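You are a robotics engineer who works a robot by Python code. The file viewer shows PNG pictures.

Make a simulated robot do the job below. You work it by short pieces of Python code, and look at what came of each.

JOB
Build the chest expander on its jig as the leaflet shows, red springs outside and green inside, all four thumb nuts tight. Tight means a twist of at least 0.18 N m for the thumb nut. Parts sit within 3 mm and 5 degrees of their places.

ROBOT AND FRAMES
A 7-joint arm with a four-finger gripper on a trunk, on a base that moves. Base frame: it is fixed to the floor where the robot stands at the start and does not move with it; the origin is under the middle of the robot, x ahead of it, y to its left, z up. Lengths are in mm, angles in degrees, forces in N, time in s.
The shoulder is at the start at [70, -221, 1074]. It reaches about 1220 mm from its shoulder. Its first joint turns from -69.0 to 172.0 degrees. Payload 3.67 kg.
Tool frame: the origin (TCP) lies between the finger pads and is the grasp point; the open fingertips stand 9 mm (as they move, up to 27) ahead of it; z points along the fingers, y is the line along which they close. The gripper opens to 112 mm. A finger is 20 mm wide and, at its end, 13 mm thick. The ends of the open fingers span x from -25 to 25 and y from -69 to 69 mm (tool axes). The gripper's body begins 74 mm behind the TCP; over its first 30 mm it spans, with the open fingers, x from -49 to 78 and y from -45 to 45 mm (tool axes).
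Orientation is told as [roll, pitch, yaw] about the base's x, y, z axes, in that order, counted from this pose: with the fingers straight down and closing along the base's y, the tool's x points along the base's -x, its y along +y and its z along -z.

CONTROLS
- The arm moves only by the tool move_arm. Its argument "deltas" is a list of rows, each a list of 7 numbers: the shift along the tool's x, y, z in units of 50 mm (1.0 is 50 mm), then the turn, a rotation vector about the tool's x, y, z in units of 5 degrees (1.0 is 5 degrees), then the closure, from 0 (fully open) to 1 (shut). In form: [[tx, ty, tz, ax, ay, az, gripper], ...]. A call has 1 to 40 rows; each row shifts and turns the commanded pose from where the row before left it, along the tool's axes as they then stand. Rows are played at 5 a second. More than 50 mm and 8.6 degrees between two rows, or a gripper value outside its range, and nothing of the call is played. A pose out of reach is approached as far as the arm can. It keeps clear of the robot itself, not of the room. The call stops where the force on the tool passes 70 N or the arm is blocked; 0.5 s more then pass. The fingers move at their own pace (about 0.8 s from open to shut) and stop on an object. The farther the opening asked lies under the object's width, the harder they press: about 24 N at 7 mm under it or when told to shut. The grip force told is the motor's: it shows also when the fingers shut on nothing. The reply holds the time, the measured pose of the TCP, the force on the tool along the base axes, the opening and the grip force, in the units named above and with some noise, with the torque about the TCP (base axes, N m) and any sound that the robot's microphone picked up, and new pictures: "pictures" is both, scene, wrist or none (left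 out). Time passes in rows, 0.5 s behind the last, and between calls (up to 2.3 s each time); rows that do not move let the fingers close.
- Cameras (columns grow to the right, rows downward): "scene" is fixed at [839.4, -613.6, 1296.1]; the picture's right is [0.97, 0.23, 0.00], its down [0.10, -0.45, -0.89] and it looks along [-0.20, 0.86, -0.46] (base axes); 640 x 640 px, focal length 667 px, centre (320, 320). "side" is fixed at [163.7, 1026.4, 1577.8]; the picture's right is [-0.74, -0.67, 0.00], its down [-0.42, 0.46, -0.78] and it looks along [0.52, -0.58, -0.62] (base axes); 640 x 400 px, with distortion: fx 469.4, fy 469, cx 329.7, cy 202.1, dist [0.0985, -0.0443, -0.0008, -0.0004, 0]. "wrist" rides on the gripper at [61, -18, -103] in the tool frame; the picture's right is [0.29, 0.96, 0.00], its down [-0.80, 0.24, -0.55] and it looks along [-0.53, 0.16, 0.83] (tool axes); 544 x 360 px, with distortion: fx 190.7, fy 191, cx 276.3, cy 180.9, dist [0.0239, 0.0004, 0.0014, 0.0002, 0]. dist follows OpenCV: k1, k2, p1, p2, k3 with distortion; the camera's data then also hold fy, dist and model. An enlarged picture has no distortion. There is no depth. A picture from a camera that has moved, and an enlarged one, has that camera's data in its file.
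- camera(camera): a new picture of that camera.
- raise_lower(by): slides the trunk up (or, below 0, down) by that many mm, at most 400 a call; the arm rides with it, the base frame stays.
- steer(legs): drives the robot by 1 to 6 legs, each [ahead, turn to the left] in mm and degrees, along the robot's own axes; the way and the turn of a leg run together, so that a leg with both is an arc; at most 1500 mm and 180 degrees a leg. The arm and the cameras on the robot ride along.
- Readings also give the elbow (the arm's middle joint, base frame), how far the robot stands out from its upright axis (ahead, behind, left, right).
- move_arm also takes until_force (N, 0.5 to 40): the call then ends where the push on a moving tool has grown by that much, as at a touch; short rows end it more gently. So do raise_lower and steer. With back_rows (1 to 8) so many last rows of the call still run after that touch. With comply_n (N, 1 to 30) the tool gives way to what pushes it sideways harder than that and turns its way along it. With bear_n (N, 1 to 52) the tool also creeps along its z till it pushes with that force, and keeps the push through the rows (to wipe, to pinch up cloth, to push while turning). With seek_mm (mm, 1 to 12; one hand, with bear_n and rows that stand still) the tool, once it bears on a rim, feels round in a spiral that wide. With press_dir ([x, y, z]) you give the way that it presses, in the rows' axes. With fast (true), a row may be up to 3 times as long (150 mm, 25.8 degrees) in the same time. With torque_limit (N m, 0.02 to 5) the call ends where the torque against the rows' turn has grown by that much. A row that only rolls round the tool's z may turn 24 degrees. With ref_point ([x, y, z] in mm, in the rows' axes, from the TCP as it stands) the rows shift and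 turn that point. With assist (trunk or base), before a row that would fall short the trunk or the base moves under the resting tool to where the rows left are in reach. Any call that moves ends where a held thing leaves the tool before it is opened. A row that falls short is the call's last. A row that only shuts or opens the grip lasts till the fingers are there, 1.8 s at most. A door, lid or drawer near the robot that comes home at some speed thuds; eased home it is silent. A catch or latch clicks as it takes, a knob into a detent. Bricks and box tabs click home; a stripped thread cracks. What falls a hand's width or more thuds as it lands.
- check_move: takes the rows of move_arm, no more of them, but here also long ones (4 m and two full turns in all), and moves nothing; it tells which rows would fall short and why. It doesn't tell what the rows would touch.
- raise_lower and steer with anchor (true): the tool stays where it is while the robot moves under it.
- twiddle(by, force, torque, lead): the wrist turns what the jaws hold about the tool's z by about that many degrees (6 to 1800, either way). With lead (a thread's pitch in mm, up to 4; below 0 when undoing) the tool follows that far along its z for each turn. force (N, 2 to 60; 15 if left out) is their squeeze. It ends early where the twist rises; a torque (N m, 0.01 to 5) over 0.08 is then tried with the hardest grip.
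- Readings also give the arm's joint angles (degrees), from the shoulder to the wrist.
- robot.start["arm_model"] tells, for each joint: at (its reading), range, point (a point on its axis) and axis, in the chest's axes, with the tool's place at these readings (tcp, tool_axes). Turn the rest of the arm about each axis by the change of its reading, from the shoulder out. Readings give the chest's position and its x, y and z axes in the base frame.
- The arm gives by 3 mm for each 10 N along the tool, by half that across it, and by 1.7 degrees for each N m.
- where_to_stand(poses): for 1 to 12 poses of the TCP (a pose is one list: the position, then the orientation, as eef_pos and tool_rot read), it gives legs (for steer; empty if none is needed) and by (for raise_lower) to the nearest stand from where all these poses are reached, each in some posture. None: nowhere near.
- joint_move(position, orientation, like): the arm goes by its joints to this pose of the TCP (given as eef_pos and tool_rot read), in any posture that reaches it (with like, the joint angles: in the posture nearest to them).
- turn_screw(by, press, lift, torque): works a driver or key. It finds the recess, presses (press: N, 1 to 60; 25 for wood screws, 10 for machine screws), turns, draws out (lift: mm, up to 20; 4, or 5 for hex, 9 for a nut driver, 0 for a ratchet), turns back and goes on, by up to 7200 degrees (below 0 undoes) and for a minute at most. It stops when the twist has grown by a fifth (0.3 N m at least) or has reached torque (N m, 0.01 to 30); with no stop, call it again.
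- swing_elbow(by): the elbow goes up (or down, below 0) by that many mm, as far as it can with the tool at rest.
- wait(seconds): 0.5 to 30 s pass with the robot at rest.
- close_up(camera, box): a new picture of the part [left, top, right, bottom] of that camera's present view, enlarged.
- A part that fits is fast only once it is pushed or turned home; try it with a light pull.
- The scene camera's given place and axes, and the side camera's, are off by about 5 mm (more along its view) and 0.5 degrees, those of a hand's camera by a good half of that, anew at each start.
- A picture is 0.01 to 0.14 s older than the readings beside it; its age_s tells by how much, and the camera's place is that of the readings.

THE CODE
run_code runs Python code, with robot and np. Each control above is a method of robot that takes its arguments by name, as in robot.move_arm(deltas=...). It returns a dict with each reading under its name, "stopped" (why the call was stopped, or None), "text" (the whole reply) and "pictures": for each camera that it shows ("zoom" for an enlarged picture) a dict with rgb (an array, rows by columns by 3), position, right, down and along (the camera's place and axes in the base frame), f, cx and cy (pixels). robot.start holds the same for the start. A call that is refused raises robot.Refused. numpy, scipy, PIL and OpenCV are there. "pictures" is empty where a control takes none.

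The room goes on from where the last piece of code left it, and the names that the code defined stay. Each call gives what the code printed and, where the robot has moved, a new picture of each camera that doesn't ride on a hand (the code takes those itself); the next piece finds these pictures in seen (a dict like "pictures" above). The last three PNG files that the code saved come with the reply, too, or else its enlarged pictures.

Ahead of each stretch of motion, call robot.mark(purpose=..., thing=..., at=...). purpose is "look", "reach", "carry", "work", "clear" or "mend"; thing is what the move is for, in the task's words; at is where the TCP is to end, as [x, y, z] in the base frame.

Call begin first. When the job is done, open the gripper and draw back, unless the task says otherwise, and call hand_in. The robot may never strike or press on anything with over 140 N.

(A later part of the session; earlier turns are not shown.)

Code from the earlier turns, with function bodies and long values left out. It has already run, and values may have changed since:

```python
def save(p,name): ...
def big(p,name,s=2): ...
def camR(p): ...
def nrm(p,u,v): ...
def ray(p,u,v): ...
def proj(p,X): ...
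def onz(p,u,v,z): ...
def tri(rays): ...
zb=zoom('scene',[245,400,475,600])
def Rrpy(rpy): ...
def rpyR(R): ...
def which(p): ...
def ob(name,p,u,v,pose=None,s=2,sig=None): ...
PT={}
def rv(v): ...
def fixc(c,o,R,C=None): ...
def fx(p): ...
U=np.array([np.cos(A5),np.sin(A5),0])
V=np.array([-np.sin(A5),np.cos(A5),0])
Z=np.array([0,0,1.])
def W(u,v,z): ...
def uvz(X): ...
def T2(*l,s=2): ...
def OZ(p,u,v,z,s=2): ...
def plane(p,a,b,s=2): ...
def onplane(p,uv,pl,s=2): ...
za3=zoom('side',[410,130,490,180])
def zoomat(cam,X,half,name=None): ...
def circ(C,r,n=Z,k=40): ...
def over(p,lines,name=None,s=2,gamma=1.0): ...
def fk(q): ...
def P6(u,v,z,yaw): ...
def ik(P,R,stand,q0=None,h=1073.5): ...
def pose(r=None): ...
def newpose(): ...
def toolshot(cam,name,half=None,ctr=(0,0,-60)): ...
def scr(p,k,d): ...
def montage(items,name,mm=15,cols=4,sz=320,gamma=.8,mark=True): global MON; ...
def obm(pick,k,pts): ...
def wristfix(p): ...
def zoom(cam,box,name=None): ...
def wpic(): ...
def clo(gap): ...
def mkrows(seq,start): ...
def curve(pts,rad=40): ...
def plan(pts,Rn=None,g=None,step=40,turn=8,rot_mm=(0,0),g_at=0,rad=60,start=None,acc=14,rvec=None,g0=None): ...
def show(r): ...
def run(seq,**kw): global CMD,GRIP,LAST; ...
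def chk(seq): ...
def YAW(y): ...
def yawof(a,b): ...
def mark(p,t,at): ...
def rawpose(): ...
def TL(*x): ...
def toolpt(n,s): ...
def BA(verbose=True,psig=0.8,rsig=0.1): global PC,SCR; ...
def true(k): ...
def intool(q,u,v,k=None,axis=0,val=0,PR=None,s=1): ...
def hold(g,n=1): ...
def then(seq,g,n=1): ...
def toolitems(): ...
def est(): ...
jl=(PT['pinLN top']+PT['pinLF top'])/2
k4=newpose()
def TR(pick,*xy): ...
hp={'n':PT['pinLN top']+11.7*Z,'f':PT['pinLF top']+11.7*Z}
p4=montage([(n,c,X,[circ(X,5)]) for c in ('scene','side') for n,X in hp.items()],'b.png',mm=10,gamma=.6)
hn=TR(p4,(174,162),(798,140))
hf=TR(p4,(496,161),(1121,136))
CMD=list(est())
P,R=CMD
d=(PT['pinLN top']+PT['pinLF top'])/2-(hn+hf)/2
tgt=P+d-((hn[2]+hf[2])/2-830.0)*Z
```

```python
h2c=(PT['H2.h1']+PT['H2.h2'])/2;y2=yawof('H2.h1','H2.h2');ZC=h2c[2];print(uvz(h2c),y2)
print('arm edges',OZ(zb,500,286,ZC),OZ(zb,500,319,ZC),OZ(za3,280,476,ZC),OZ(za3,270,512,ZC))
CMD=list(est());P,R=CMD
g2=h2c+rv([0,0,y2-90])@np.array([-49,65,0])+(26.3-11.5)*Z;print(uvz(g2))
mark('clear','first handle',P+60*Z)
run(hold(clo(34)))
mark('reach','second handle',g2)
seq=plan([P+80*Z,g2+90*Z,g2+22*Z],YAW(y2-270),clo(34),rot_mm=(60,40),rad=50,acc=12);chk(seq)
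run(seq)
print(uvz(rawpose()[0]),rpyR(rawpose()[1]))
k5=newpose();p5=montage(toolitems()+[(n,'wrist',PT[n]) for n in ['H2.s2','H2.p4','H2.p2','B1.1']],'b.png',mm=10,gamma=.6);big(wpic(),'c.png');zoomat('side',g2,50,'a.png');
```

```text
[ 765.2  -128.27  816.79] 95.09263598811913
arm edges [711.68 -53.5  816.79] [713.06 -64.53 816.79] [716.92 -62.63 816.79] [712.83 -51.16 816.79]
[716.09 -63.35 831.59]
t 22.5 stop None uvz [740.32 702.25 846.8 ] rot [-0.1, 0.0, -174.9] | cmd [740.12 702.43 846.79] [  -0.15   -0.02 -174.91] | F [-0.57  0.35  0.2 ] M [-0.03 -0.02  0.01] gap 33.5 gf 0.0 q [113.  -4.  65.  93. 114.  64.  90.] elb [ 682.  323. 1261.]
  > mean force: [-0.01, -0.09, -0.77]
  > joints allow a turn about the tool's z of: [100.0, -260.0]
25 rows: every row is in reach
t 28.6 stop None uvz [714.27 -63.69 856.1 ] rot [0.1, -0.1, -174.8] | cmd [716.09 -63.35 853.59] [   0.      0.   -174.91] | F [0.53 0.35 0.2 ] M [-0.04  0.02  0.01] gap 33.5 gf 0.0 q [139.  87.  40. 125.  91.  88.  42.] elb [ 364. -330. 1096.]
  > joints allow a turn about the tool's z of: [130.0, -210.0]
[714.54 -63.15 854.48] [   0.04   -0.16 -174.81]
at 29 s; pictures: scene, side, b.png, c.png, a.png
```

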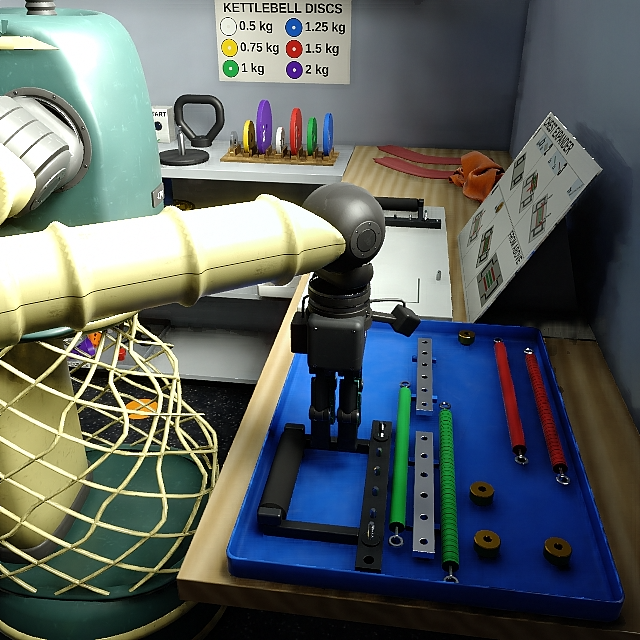

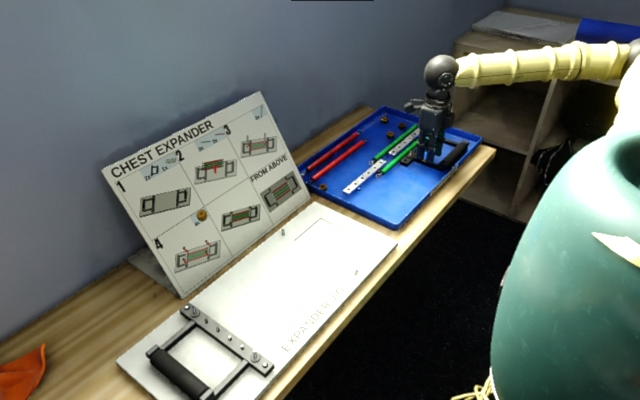

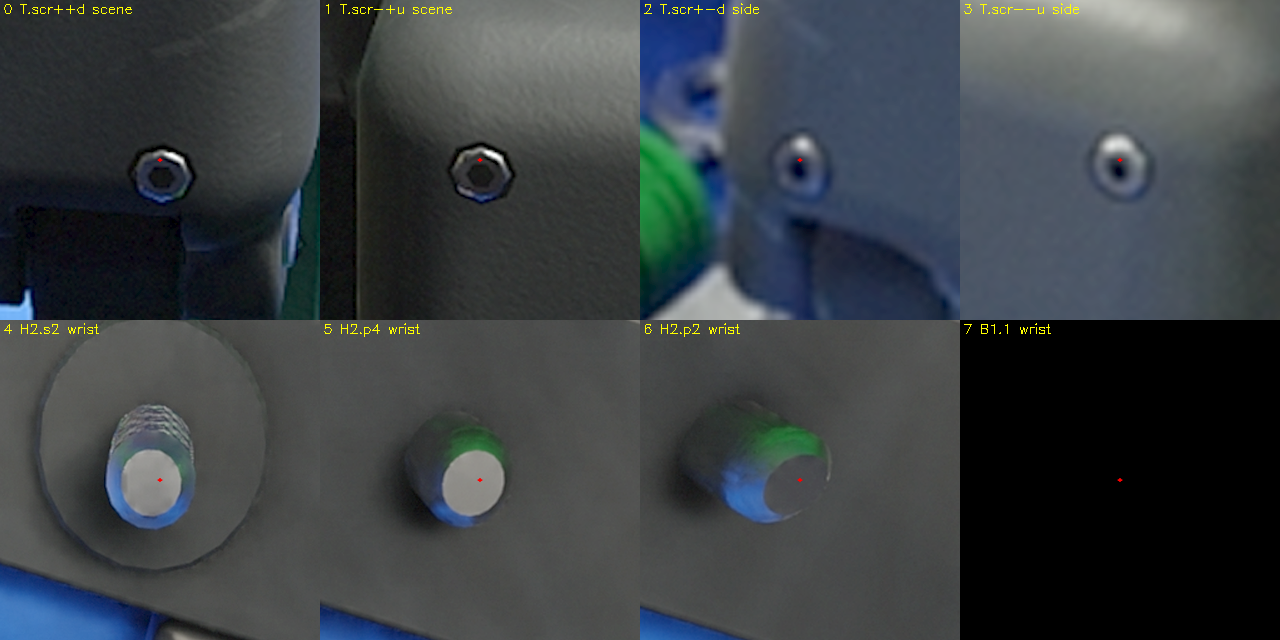

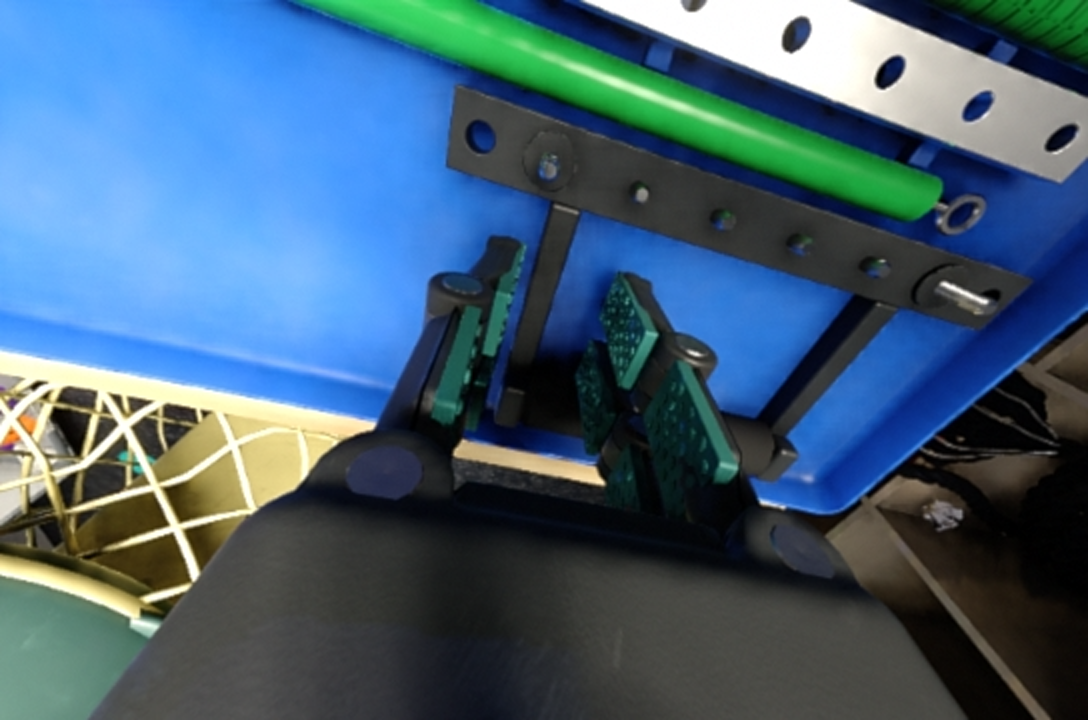

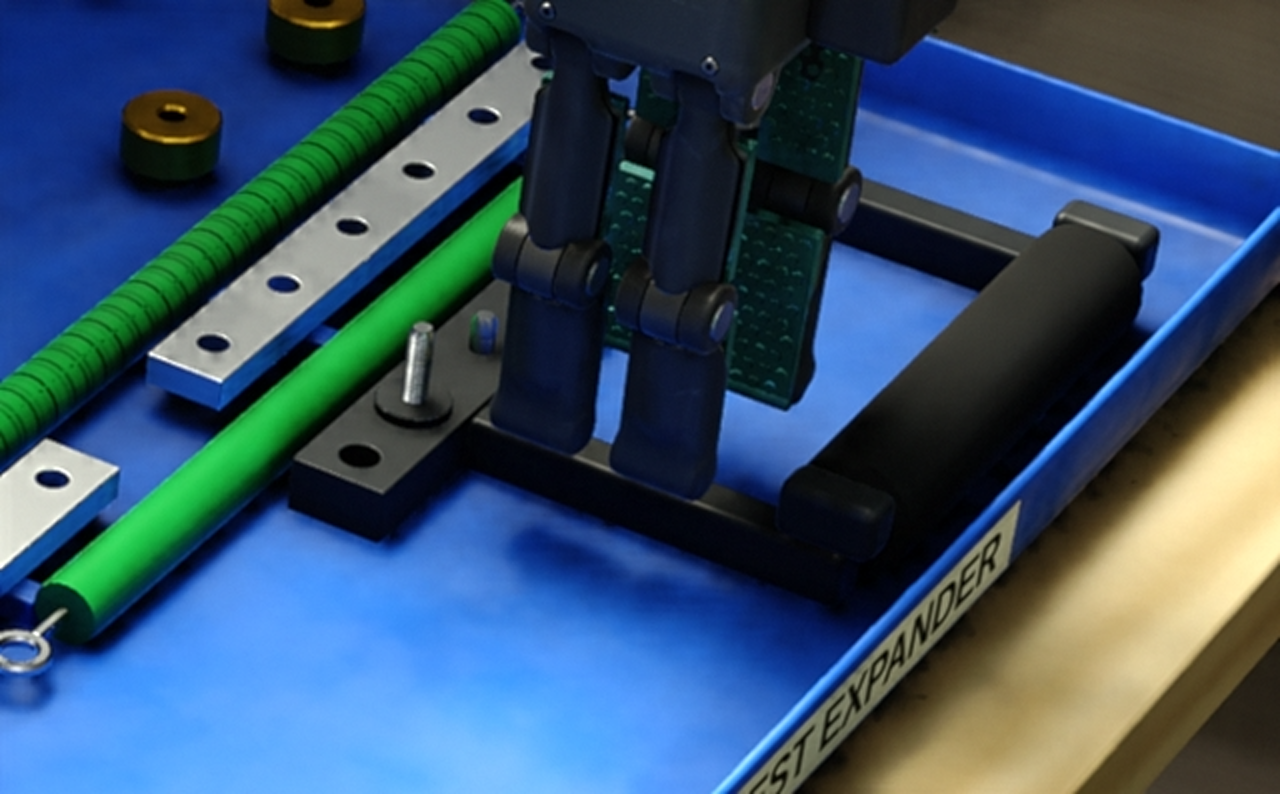

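```python
obm(p5,k5,[(163,176),(481,174),(801,168),(1121,167),(151,482),(473,483),(796,486)])
BA(psig=.6)
h2c=(PT['H2.h1']+PT['H2.h2'])/2;y2=yawof('H2.h1','H2.h2');ZC=h2c[2];print(uvz(h2c),y2)
print('arm edges',OZ(zb,500,286,ZC),OZ(zb,500,319,ZC),OZ(za3,280,476,ZC),OZ(za3,270,512,ZC))
CMD=list(true(k5));print(uvz(CMD[0]))
g2=h2c+rv([0,0,y2-90])@np.array([-49,70,0])+(27-11.7)*Z;print(uvz(g2))
mark('reach','second handle',g2)
run(then(plan([g2],YAW(y2-270),clo(24),step=10,acc=6,g_at=12),1.0))
print(uvz(rawpose()[0]),rpyR(rawpose()[1]));big(wpic(),'c.png')
```

```text
{'scene': array([ 0.42, -2.88,  5.94, -0.08,  0.08, -0.25]), 'side': array([-1.35,  0.48,  5.44, -0.32, -0.13, -0.03]), 'wrist': array([ 0.42, -1.5 , -6.83, -0.06, -0.29,  0.29])} [  19.     40.76 -129.08  -87.05   26.33   28.04  -77.93] rms 0.31080643522148793
{0: array([-0.42, -0.4 ,  0.62,  0.01, -0.02, -0.04]), 1: array([ 0.12, -0.46, -0.13,  0.1 , -0.03,  0.03]), 2: array([-0.1 ,  0.78, -0.63, -0.03,  0.11, -0.07]), 3: array([-0.07,  0.1 ,  0.98,  0.01,  0.02,  0.02]), 4: array([ 0.34,  0.24, -0.15, -0.03,  0.01,  0.04]), 5: array([ 0.1 , -0.24, -0.53,  0.  ,  0.  ,  0.02])}
[]
[208.18, 160.07, 280.19]
[ 765.09 -127.92  817.01] 95.08996200271946
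arm edges [711.62 -53.19 817.01] [712.99 -64.21 817.01] [716.85 -62.31 817.01] [712.75 -50.85 817.01]
[714.37 -63.94 855.57]
[715.98 -58.   832.31]
t 30.2 stop None uvz [714.3  -56.47 833.7 ] rot [0.1, -0.1, -175.4] | cmd [715.98 -58.   832.31] [   0.      0.   -174.91] | F [1.02 0.21 0.5 ] M [0.02 0.09 0.02] gap 11.8 gf 23.6 q [137.  86.  39. 125.  90.  85.  43.] elb [ 371. -324. 1102.]
  > joints allow a turn about the tool's z of: [130.0, -210.0]
[716.78 -57.97 831.67] [   0.14   -0.12 -175.33]
at 30 s; pictures: scene, side, c.png
```

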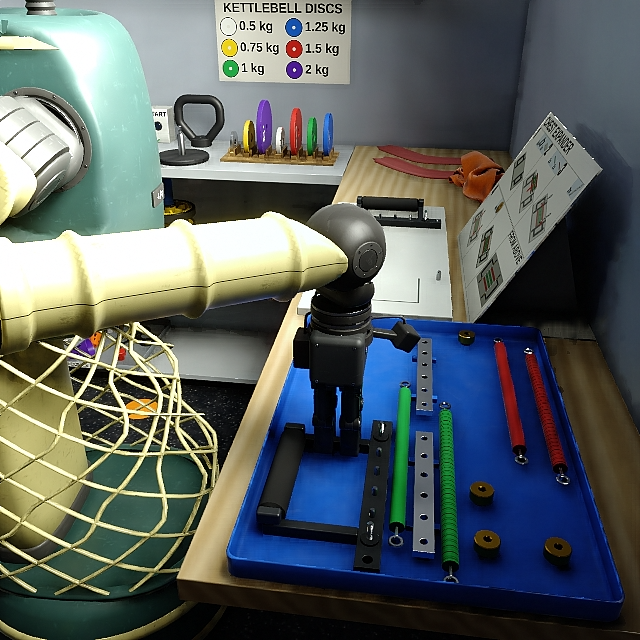

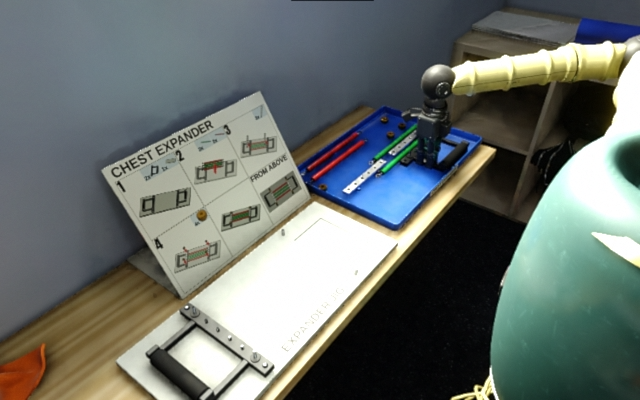

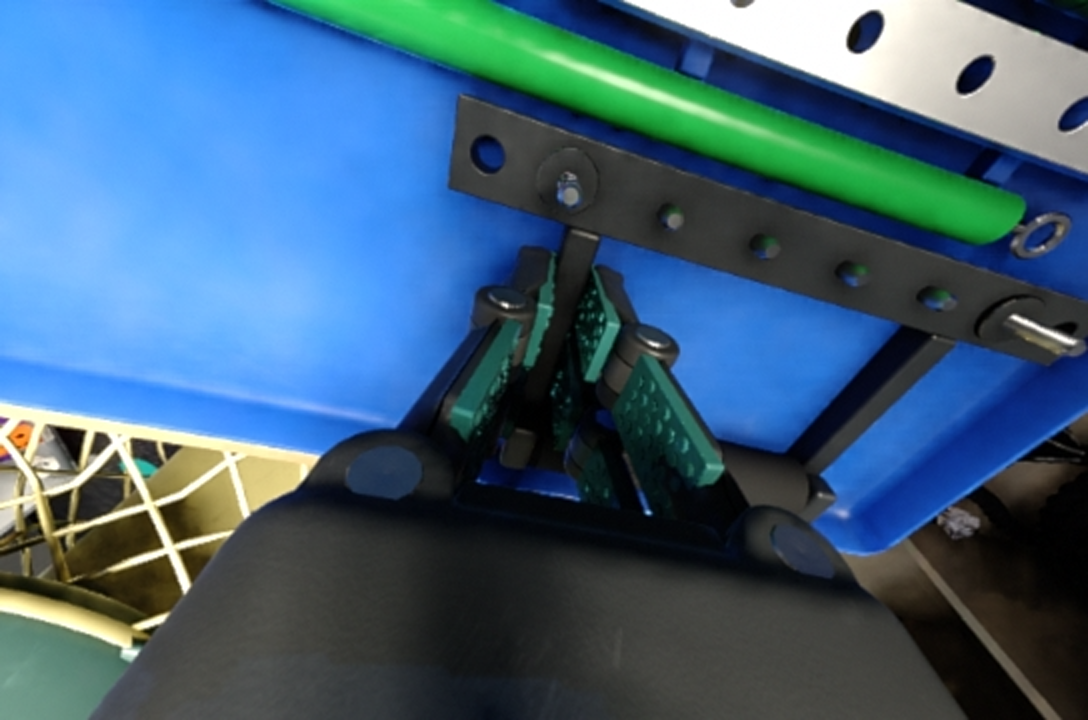

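```python
P=est()[0];CMD=[W(715.8,-57.6,832.4),YAW(-175.03)];P=CMD[0]
off=np.array([49.2,70,15.4])
jr=(PT['pinRN top']+PT['pinRF top'])/2;yj=yawof('pinRN top','pinRF top');print(uvz(jr),yj)
Rn=YAW(yj-90);tgt=jr+(14+12)*Z-Rn@off
seq=plan([P+85*Z,tgt+50*Z,tgt],Rn,rot_mm=(60,40),rad=45,acc=9,step=35);chk(seq)
mark('carry','second handle',tgt);run(seq)
print(uvz(rawpose()[0]),rpyR(rawpose()[1]))
k6=newpose();P,R=est();hc=P+R@off
hp={'s far':hc+R@[0,80.05,-22.1],'s near':hc+R@[0,-80.05,-22.1],'h far':hc+R@[0,104.1,0],'h near':hc+R@[0,-104.1,0]}
p6=montage(toolitems()+[(n,c,X) for c in ('scene','side') for n,X in hp.items()],'b.png',mm=10,gamma=.6)
zz=zoomat('side',hc-30*V,90,'c.png')
```

```text
[733.08 422.48 833.28] 5.103957669330257
19 rows: every row is in reach
t 34.6 stop None uvz [664.24 374.23 873.7 ] rot [-0.3, -0.2, -85.0] | cmd [663.17 373.16 874.68] [  0.    0.  -84.9] | F [-0.54  0.75 -1.8 ] M [-0.03  0.17  0.02] gap 11.8 gf 24.0 q [120.  33.  61. 131. 103.  66.   3.] elb [ 662.  -10. 1288.]
  > joints allow a turn about the tool's z of: [220.0, -170.0]
[664.95 372.35 875.03] [ -0.36  -0.22 -84.97]
at 35 s; pictures: scene, side, b.png, c.png
```

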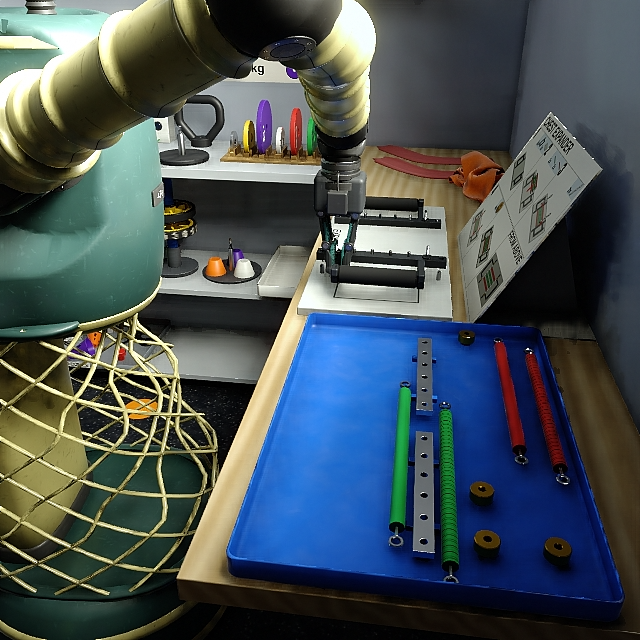

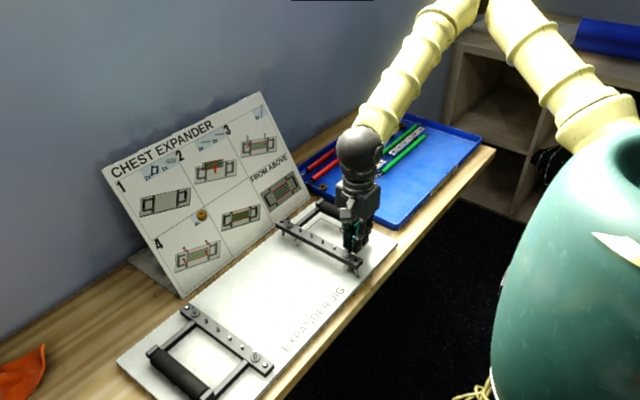

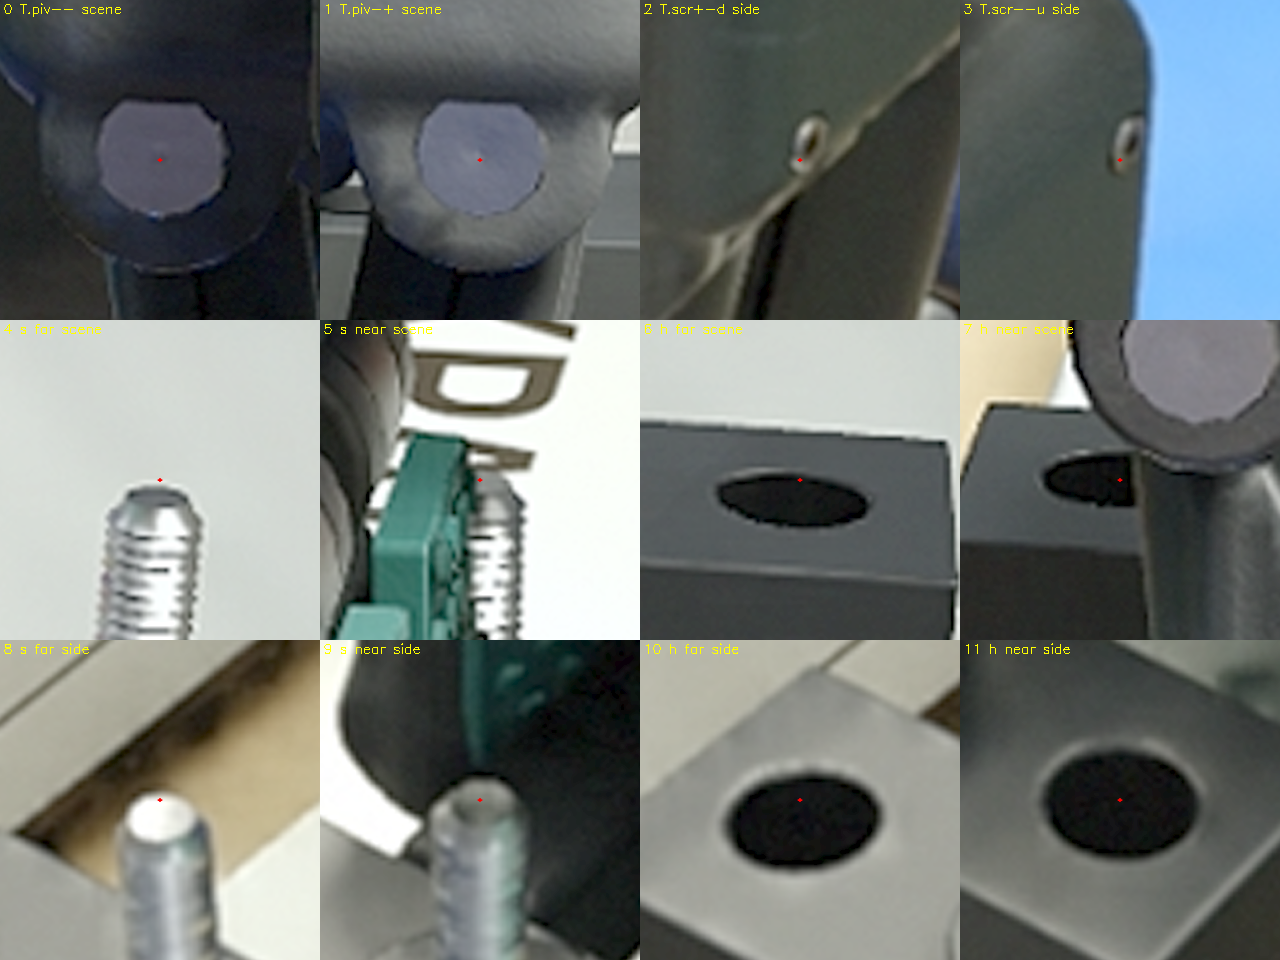

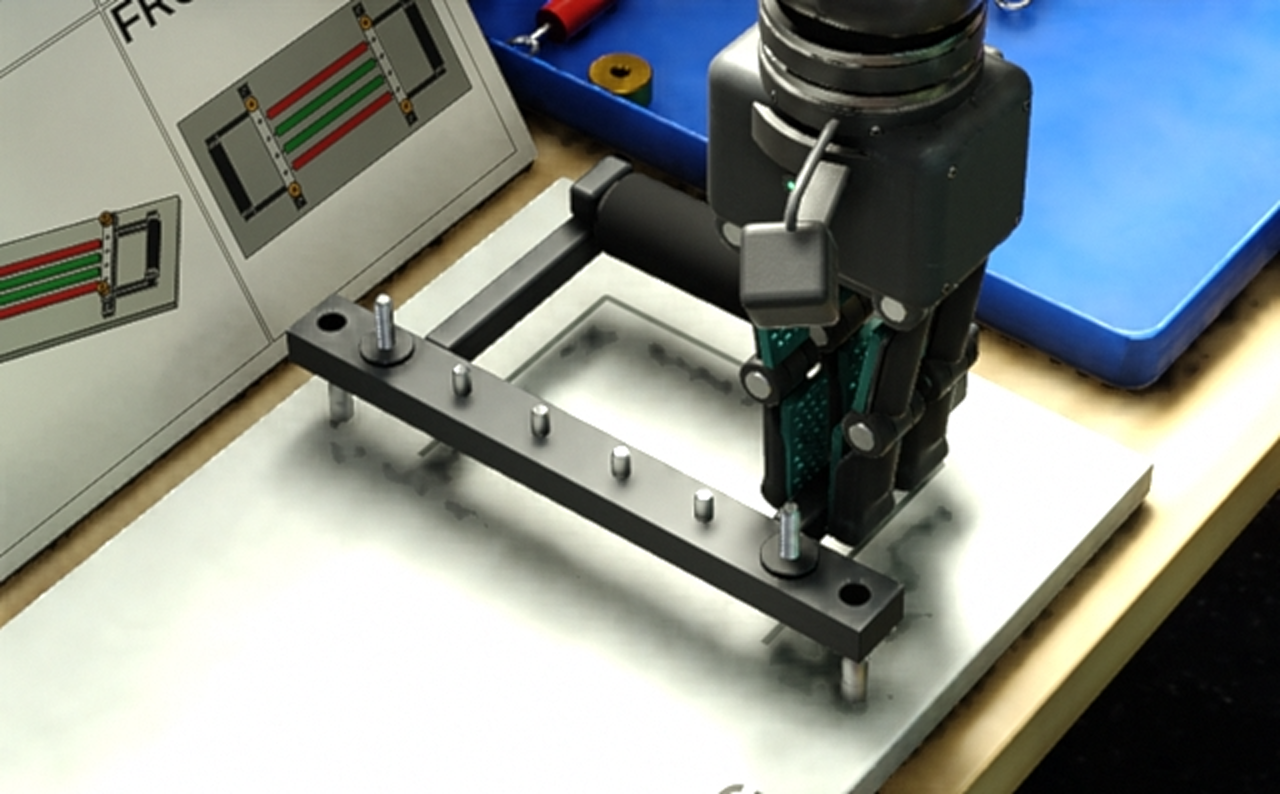

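```python
hn=TR(p6,(1119,480),(1121,803));hf=TR(p6,(793,499),(803,820));sf=TR(p6,(157,497),(163,817))
obm(p6,k6,[(162,154),(482,154),(809,144),(1127,144)])
print(uvz(PT['pinRN top']),uvz(PT['pinRF top']))
def align(a,b,A,B,level=True):
    """rigid correction (R,t) taking held points a,b over A,B at their mean height"""
    da=(b-a)/np.linalg.norm(b-a);dA=(B-A)/np.linalg.norm(B-A)
    if not level: da[2]=0;dA[2]=0
    w=np.degrees(np.cross(da,dA));m=(a+b)/2;M=(A+B)/2;M[2]=m[2];print('  corr rot(uvz)',uvz(w),'shift',uvz(M-m))
    return M+rv(w)@(CMD[0]-m),rv(w)@CMD[1]
Pa,Ra=align(hn,hf,PT['pinRN top'],PT['pinRF top'])
dz=(hn[2]+hf[2])/2-14-jr[2]-0.5
mark('carry','second handle',Pa-(dz+17.2)*Z)
run(plan([Pa-dz*.5*Z,Pa-dz*Z],Ra,step=6,acc=5,rad=3,rot_mm=(0,4)))
hp={'n':PT['pinRN top']+14.5*Z,'f':PT['pinRF top']+14.5*Z}
p4=montage([(n,c,X,[circ(X,5)]) for c in ('scene','side') for n,X in hp.items()],'b.png',mm=10,gamma=.6)
```

```text
tri [630.28 422.54 858.91] [0.04, 0.04]
  tri [838.29 422.66 856.42] [0.0, 0.0]
  tri [814.52 422.63 878.82] [0.07, 0.07]
[628.99 422.29 833.28] [837.17 422.67 833.29]
  corr rot(uvz) [ 0.   -0.69  0.07] shift [-1.2  -0.12  0.  ]
t 35.7 stop None uvz [662.91 372.74 866.2 ] rot [0.6, 0.1, -85.0] | cmd [661.83 372.95 863.95] [  0.69  -0.   -84.82] | F [ 1.14  0.4  -1.4 ] M [0.02 0.11 0.01] gap 11.8 gf 24.2 q [120.  33.  61. 132. 101.  65.   5.] elb [ 663.   -9. 1283.]
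  > joints allow a turn about the tool's z of: [220.0, -180.0]
at 36 s; pictures: scene, side, b.png
```

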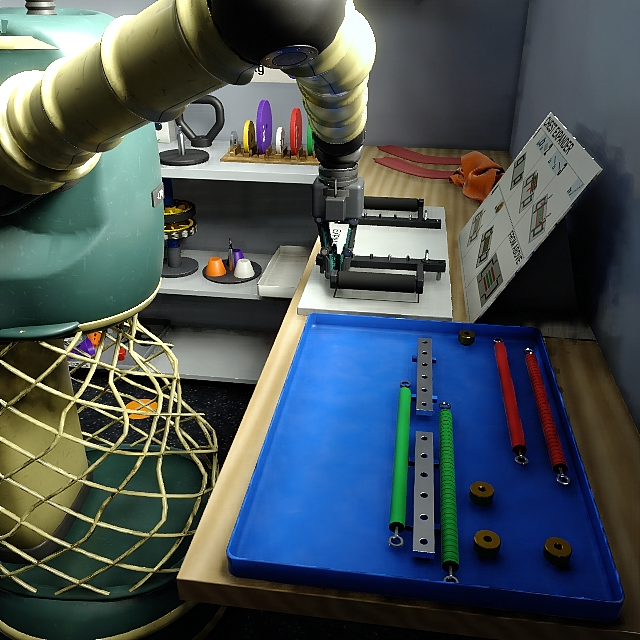

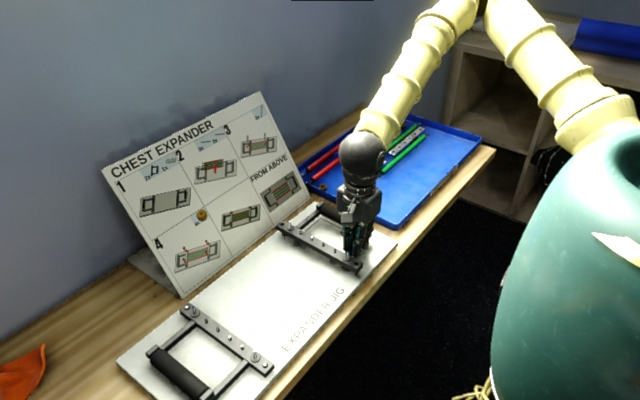

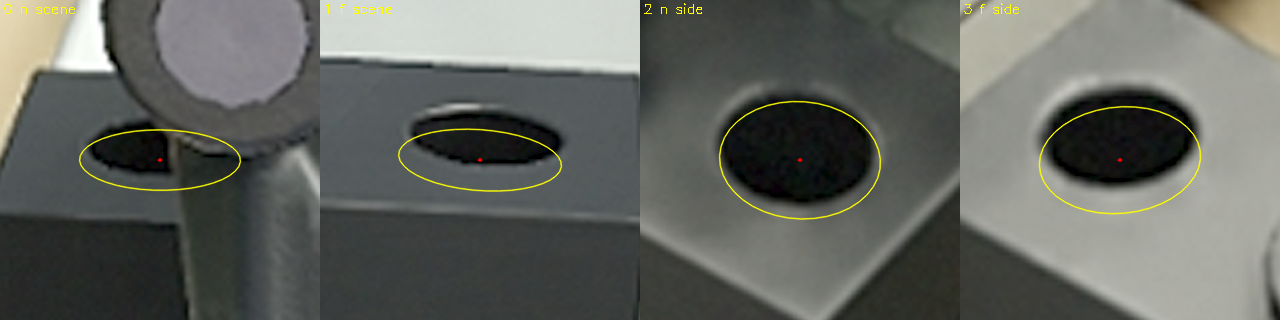

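```python
hn=TR(p4,(166,147),(797,147));hf=TR(p4,(486,136),(1118,135))
Pa,Ra=align(hn,hf,PT['pinRN top'],PT['pinRF top'],level=False)
dz=(hn[2]+hf[2])/2-830.3
run(plan([Pa-2*Z,Pa-dz*Z],Ra,step=5,acc=3,rad=1),until_force=7)
zz=zoomat('side',jr-30*V,80,'c.png');zz=zoomat('scene',jr,75,'a.png')
```

```text
tri [629.34 422.22 848.69] [0.03, 0.03]
  tri [837.4  422.4  849.53] [0.02, 0.02]
  corr rot(uvz) [0.   0.   0.05] shift [-0.29  0.17  0.  ]
t 37.2 stop None uvz [663.32 374.01 845.8 ] rot [0.7, 0.0, -84.9] | cmd [661.59 373.05 845.14] [  0.69  -0.   -84.77] | F [-0.64  0.76  1.5 ] M [-0.08 -0.    0.06] gap 11.8 gf 23.7 q [118.  32.  59. 132.  98.  64.   6.] elb [ 668.   -2. 1277.]
  > joints allow a turn about the tool's z of: [220.0, -180.0]
at 37 s; pictures: scene, side, c.png, a.png
```

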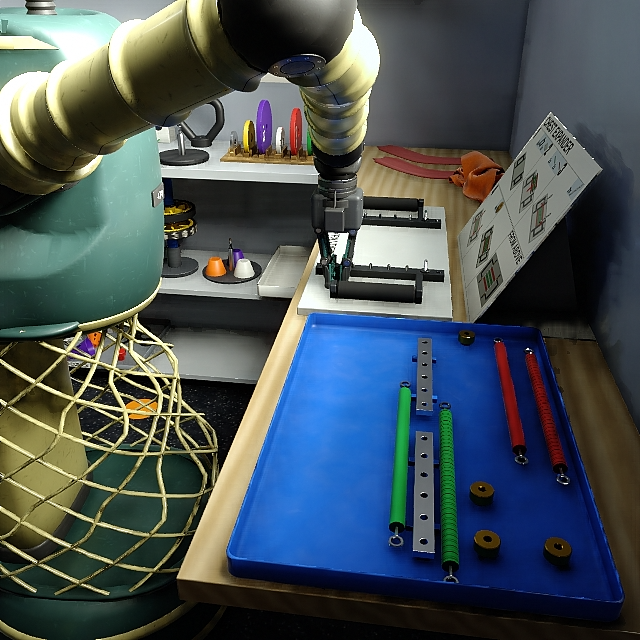

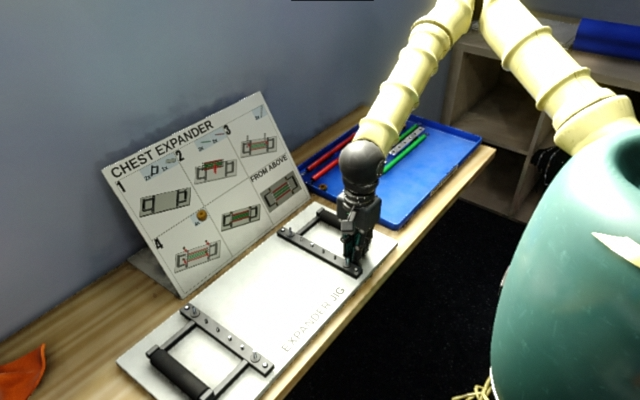

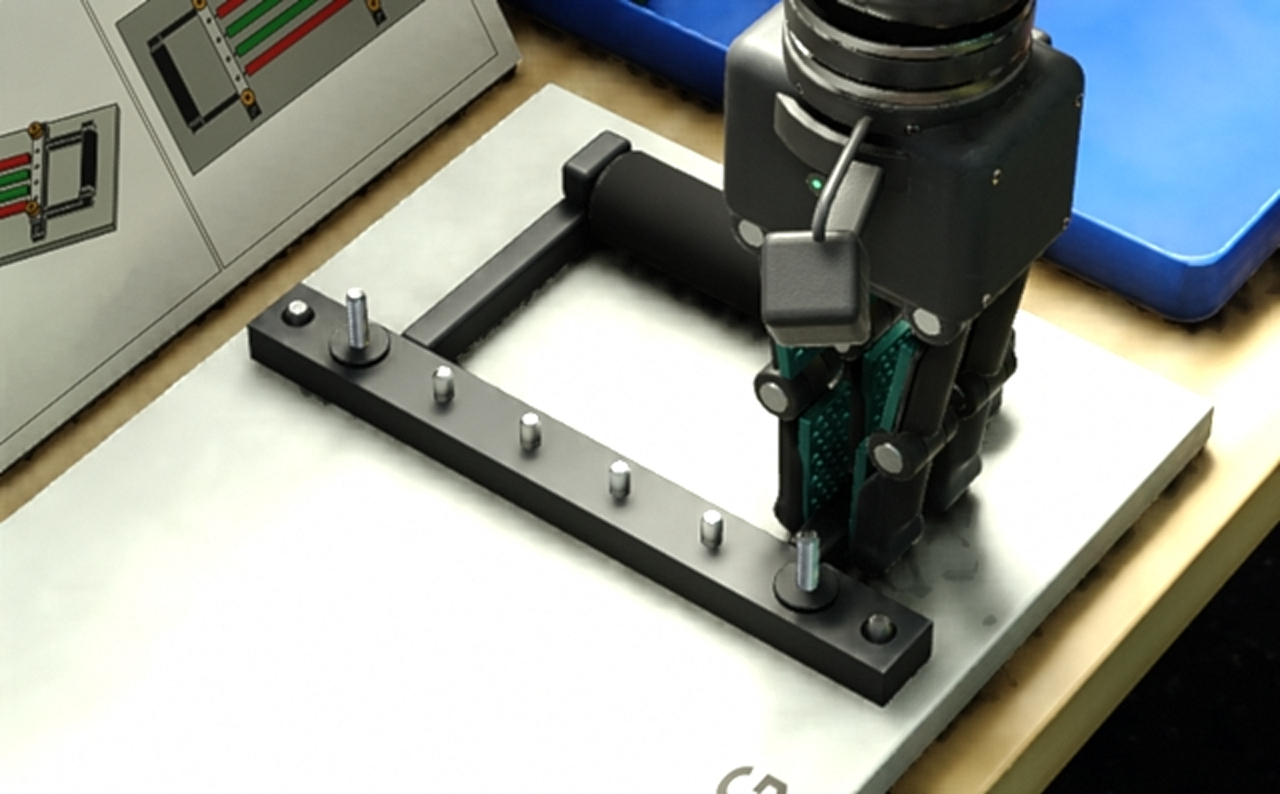

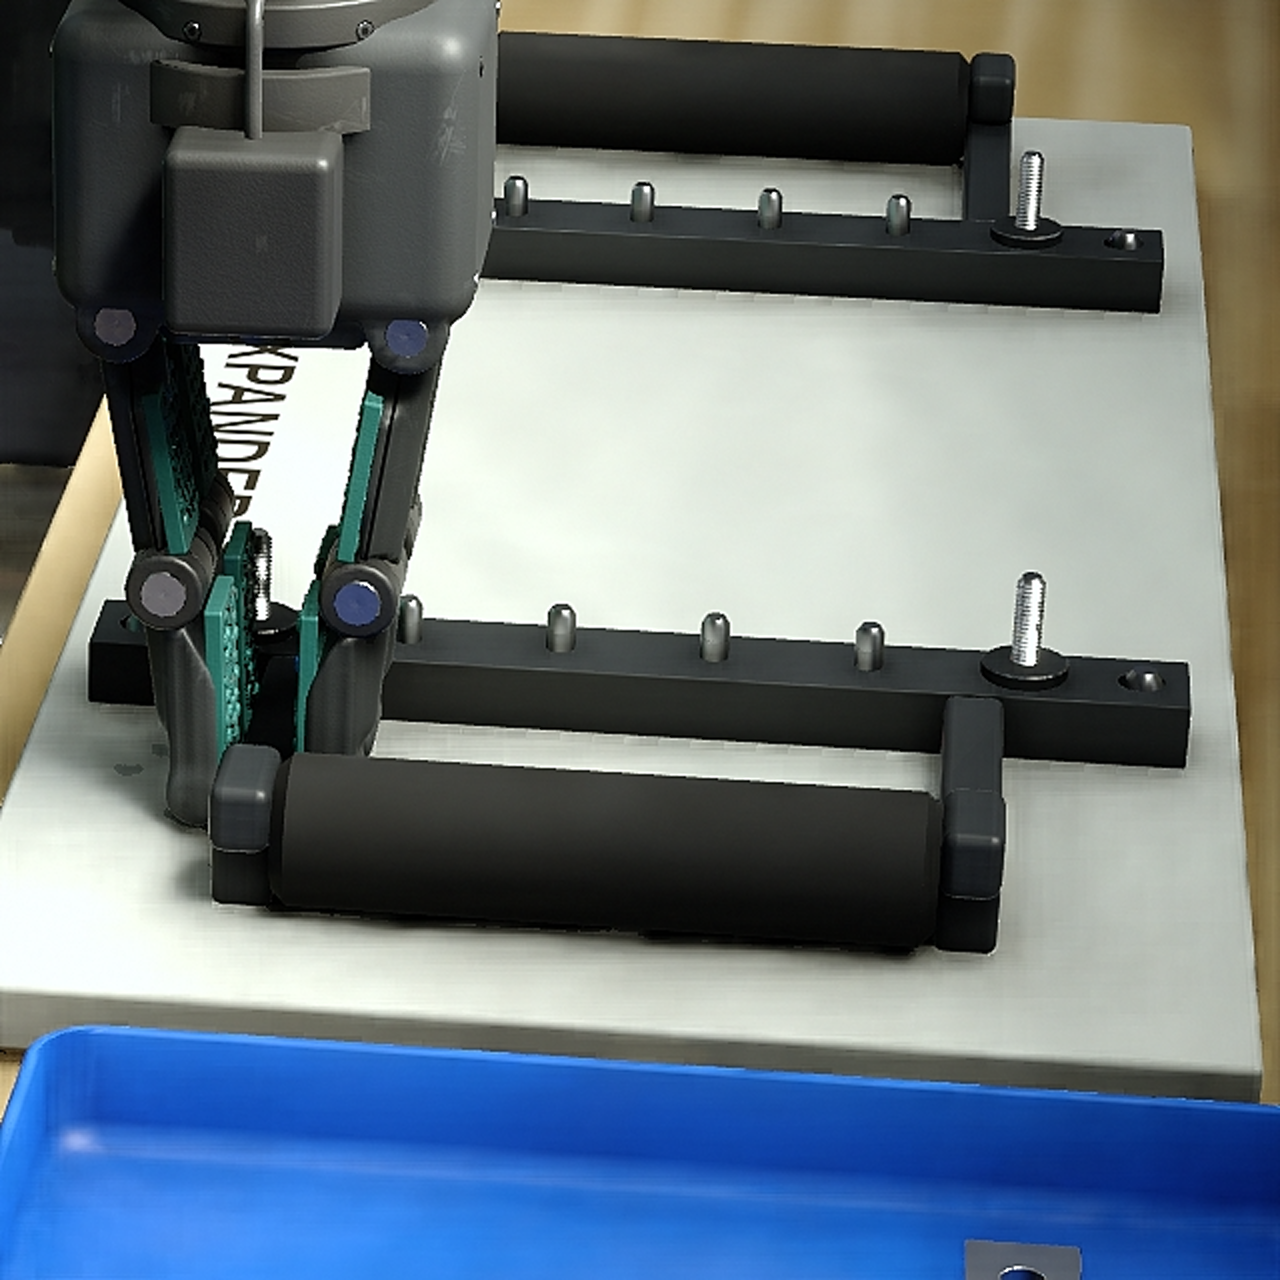

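```python
BA(psig=.6,verbose=False)
for n in ['G1.a','G1.b','G2.a','G2.b','B1.ca','B2.ca','B2.cb','B2.1']: print(n,uvz(PT[n]))
def tipz(gap): return -78+np.sqrt(56**2-(gap/2+13.2-28.05)**2)+49
def spr_u(n,v): a,b=uvz(PT[n+'.a']),uvz(PT[n+'.b']);return a[0]+(b[0]-a[0])*(v-a[1])/(b[1]-a[1])
yg=yawof('G1.a','G1.b')-180;ug=spr_u('G1',-30)
def corner(v,z,phi):
    R=rv(U*phi)@YAW(yg);return W(ug,v,z)-R@np.array([-25,0,27]),R
P,R=est();CMD=[(P+CMD[0])/2,CMD[1]];P=CMD[0]
mark('clear','second handle',P+60*Z)
run(hold(clo(36)))
Pn,Rn=corner(-23,824,15)
mark('reach','first green spring',Pn)
seq=plan([P+70*Z,Pn+55*Z,Pn],Rn,rot_mm=(50,20),rad=45,acc=12);chk(seq);run(seq)
print(uvz(rawpose()[0]),rpyR(rawpose()[1]))
k7=newpose();p7=montage(toolitems(),'b.png',mm=10,gamma=.6);zoomat('side',W(ug,-10,815),40,'a.png');zoomat('scene',W(ug,-10,815),55,'c.png');
```

```text
G1.a [ 789.26 -200.23  811.96]
G1.b [789.68  80.   811.94]
G2.a [ 840.26 -241.88  811.96]
G2.b [841.16  38.34 811.95]
B1.ca [805.06  14.45 817.95]
B2.ca [805.   -30.06 817.95]
B2.cb [824.92 -30.08 817.95]
B2.1 [ 815.22 -202.82  817.96]
t 37.8 stop None uvz [663.49 373.69 845.6 ] rot [0.7, -0.1, -85.0] | cmd [661.91 373.47 845.54] [  0.69  -0.   -84.77] | F [ 0.47 -0.34  0.  ] M [ 0.02 -0.    0.01] gap 36.1 gf 0.0 q [118.  32.  59. 132.  98.  64.   6.] elb [ 671.   -4. 1275.]
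  > mean force: [-0.18, 0.1, 0.22]
  > joints allow a turn about the tool's z of: [220.0, -180.0]
15 rows: every row is in reach
t 41.2 stop None uvz [790.04  -6.48 856.7 ] rot [-0.3, 15.0, -85.1] | cmd [789.55  -5.84 856.55] [ -0.02  15.   -85.09] | F [-0.29  0.13  0.2 ] M [-0.03  0.    0.05] gap 36.1 gf 0.0 q [123.  78.  53. 116. 106.  74. -53.] elb [ 424. -299. 1127.]
  > joints allow a turn about the tool's z of: [220.0, -120.0]
[789.44  -7.58 855.49] [ -0.38  15.04 -85.12]
at 41 s; pictures: scene, side, b.png, a.png, c.png
```

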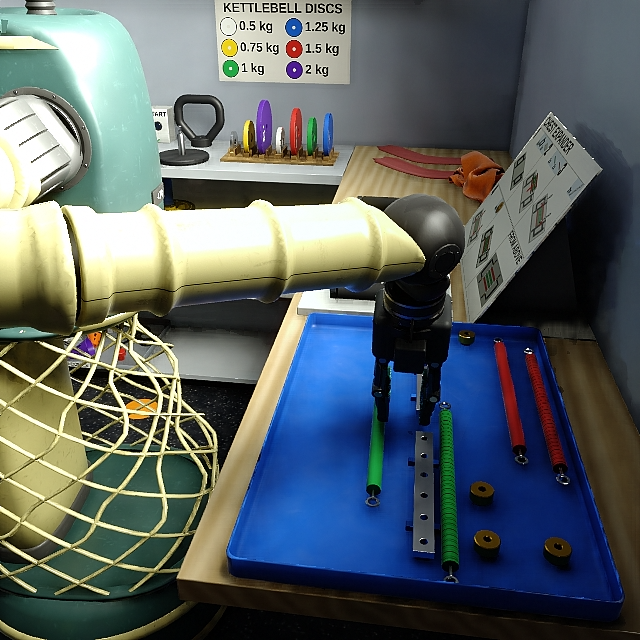

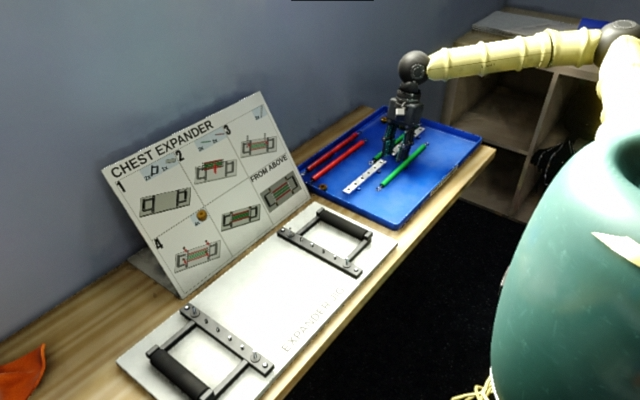

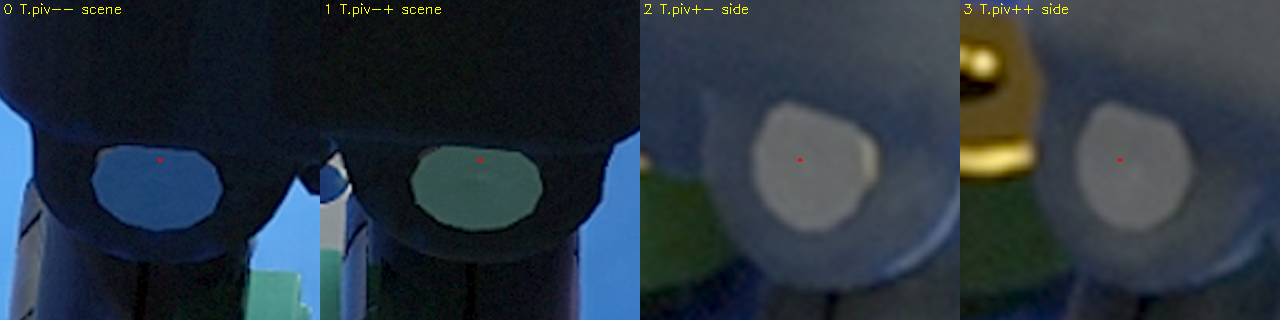

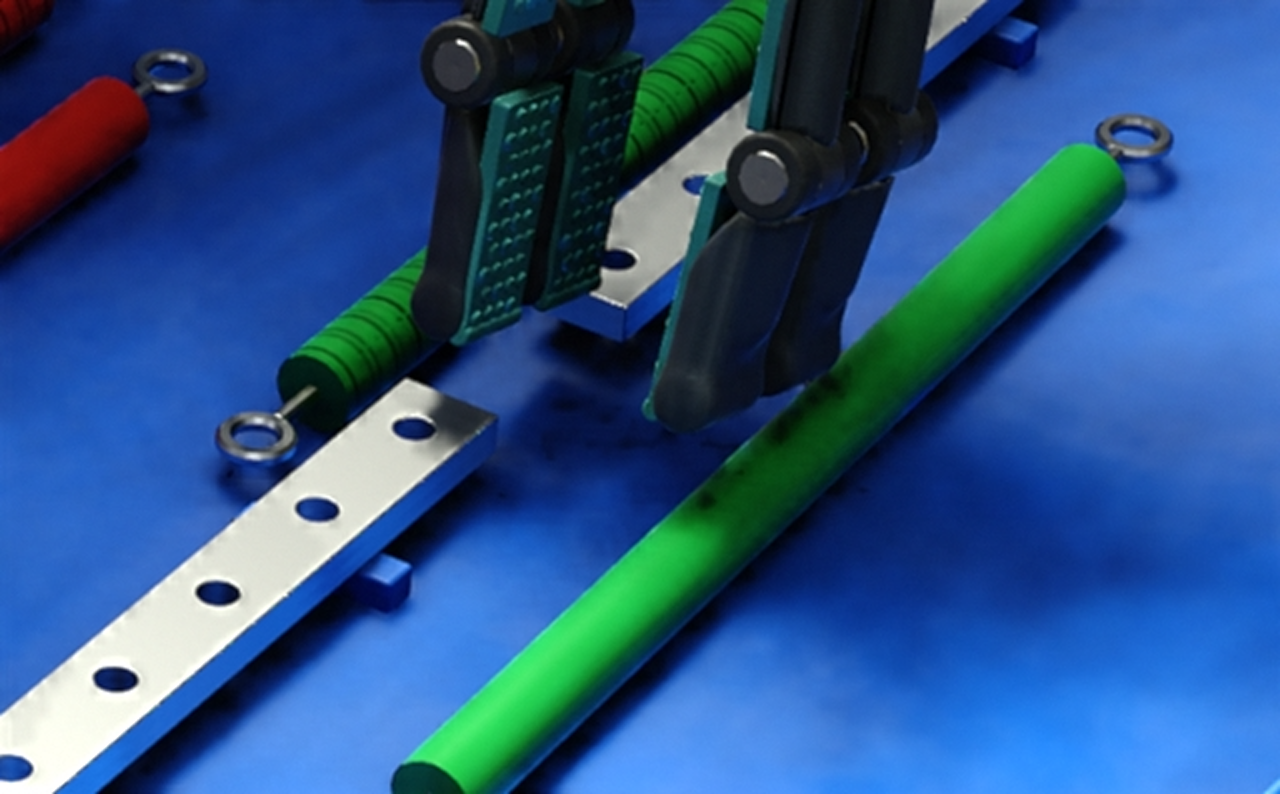

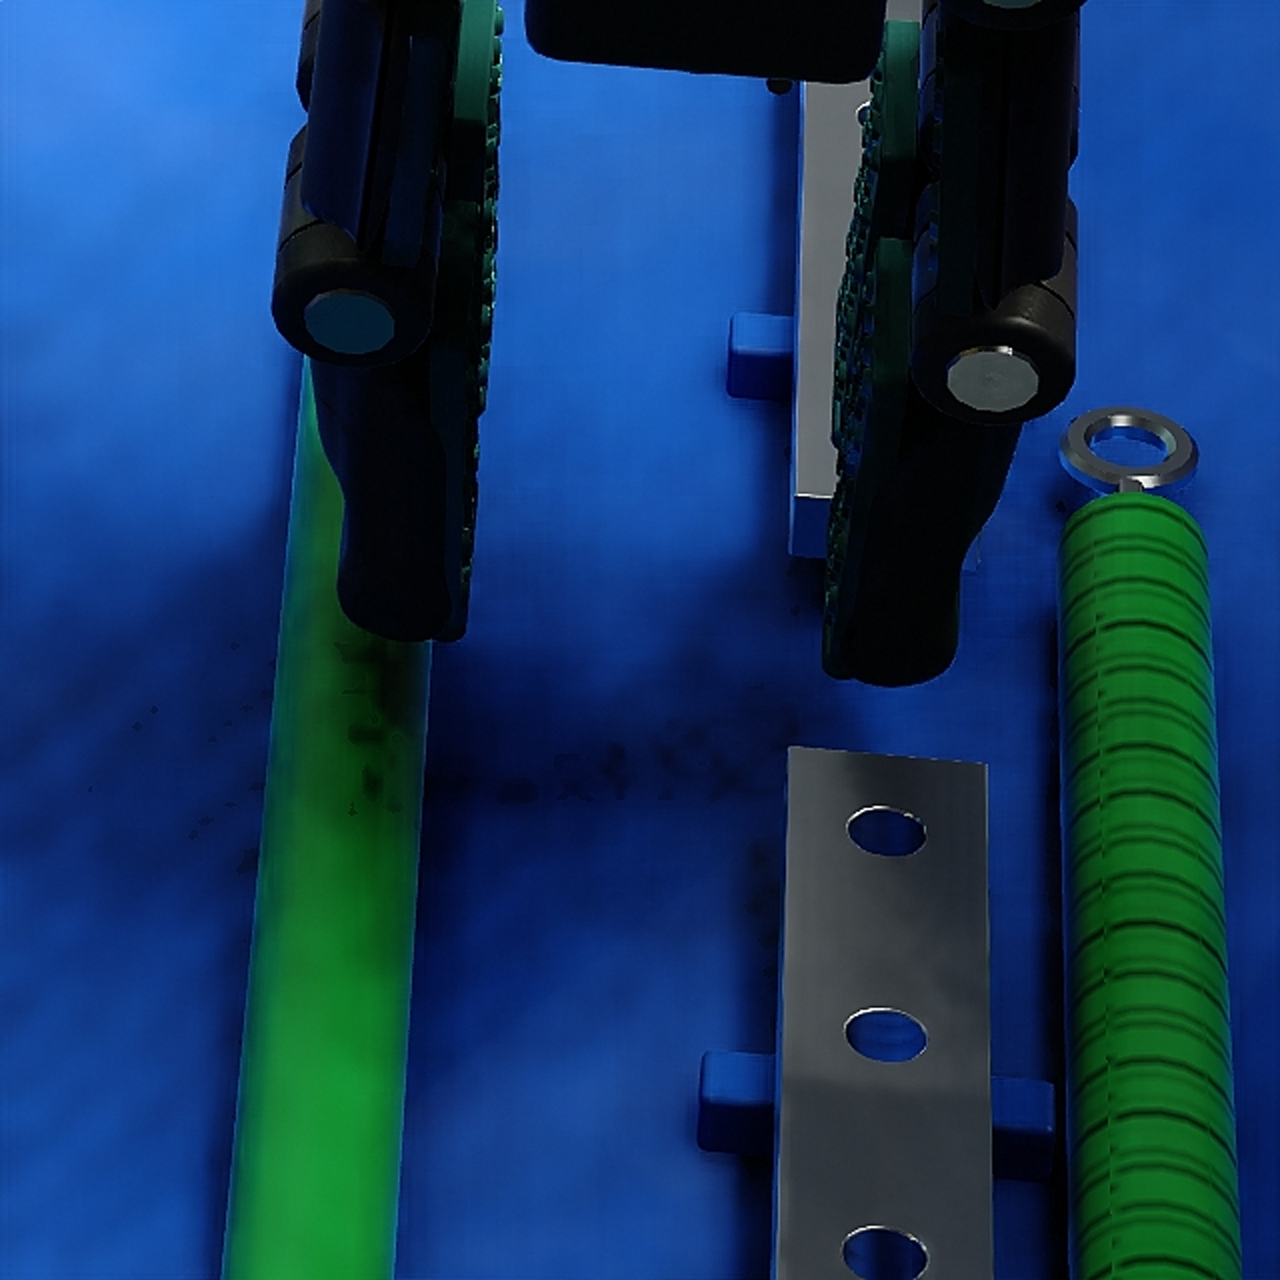

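```python
obm(p7,k7,[(158,183),(477,183),(811,164),(1133,164)])
ZE=PT['G1.a'][2]
ga=onz(fx(seen['scene']),373,502,ZE);gb=onz(fx(seen['side']),379,188.5,ZE);print(uvz(ga),uvz(gb))
ZJ=jr[2]
def hpin(c,i): return c+rv([0,0,yj])@np.array([-80+32*i,0,0])+((830.7+(22.1 if i in(0,5) else 9))-c[2])*Z
jl=(PT['pinLN top']+PT['pinLF top'])/2;jr=(PT['pinRN top']+PT['pinRF top'])/2
pm=montage([('ga','scene',ga),('ga','side',ga),('gb','side',gb),('gb','scene',gb)]+[(f'{s}{i}','side',hpin(c,i)) for s,c in (('L',jl),('R',jr)) for i in (0,1,4,5)],'b.png',mm=10,gamma=.7)
```

```text
[ 763.45 -150.23  811.96] [756.61 128.43 811.96]
at 41 s; pictures: b.png
```

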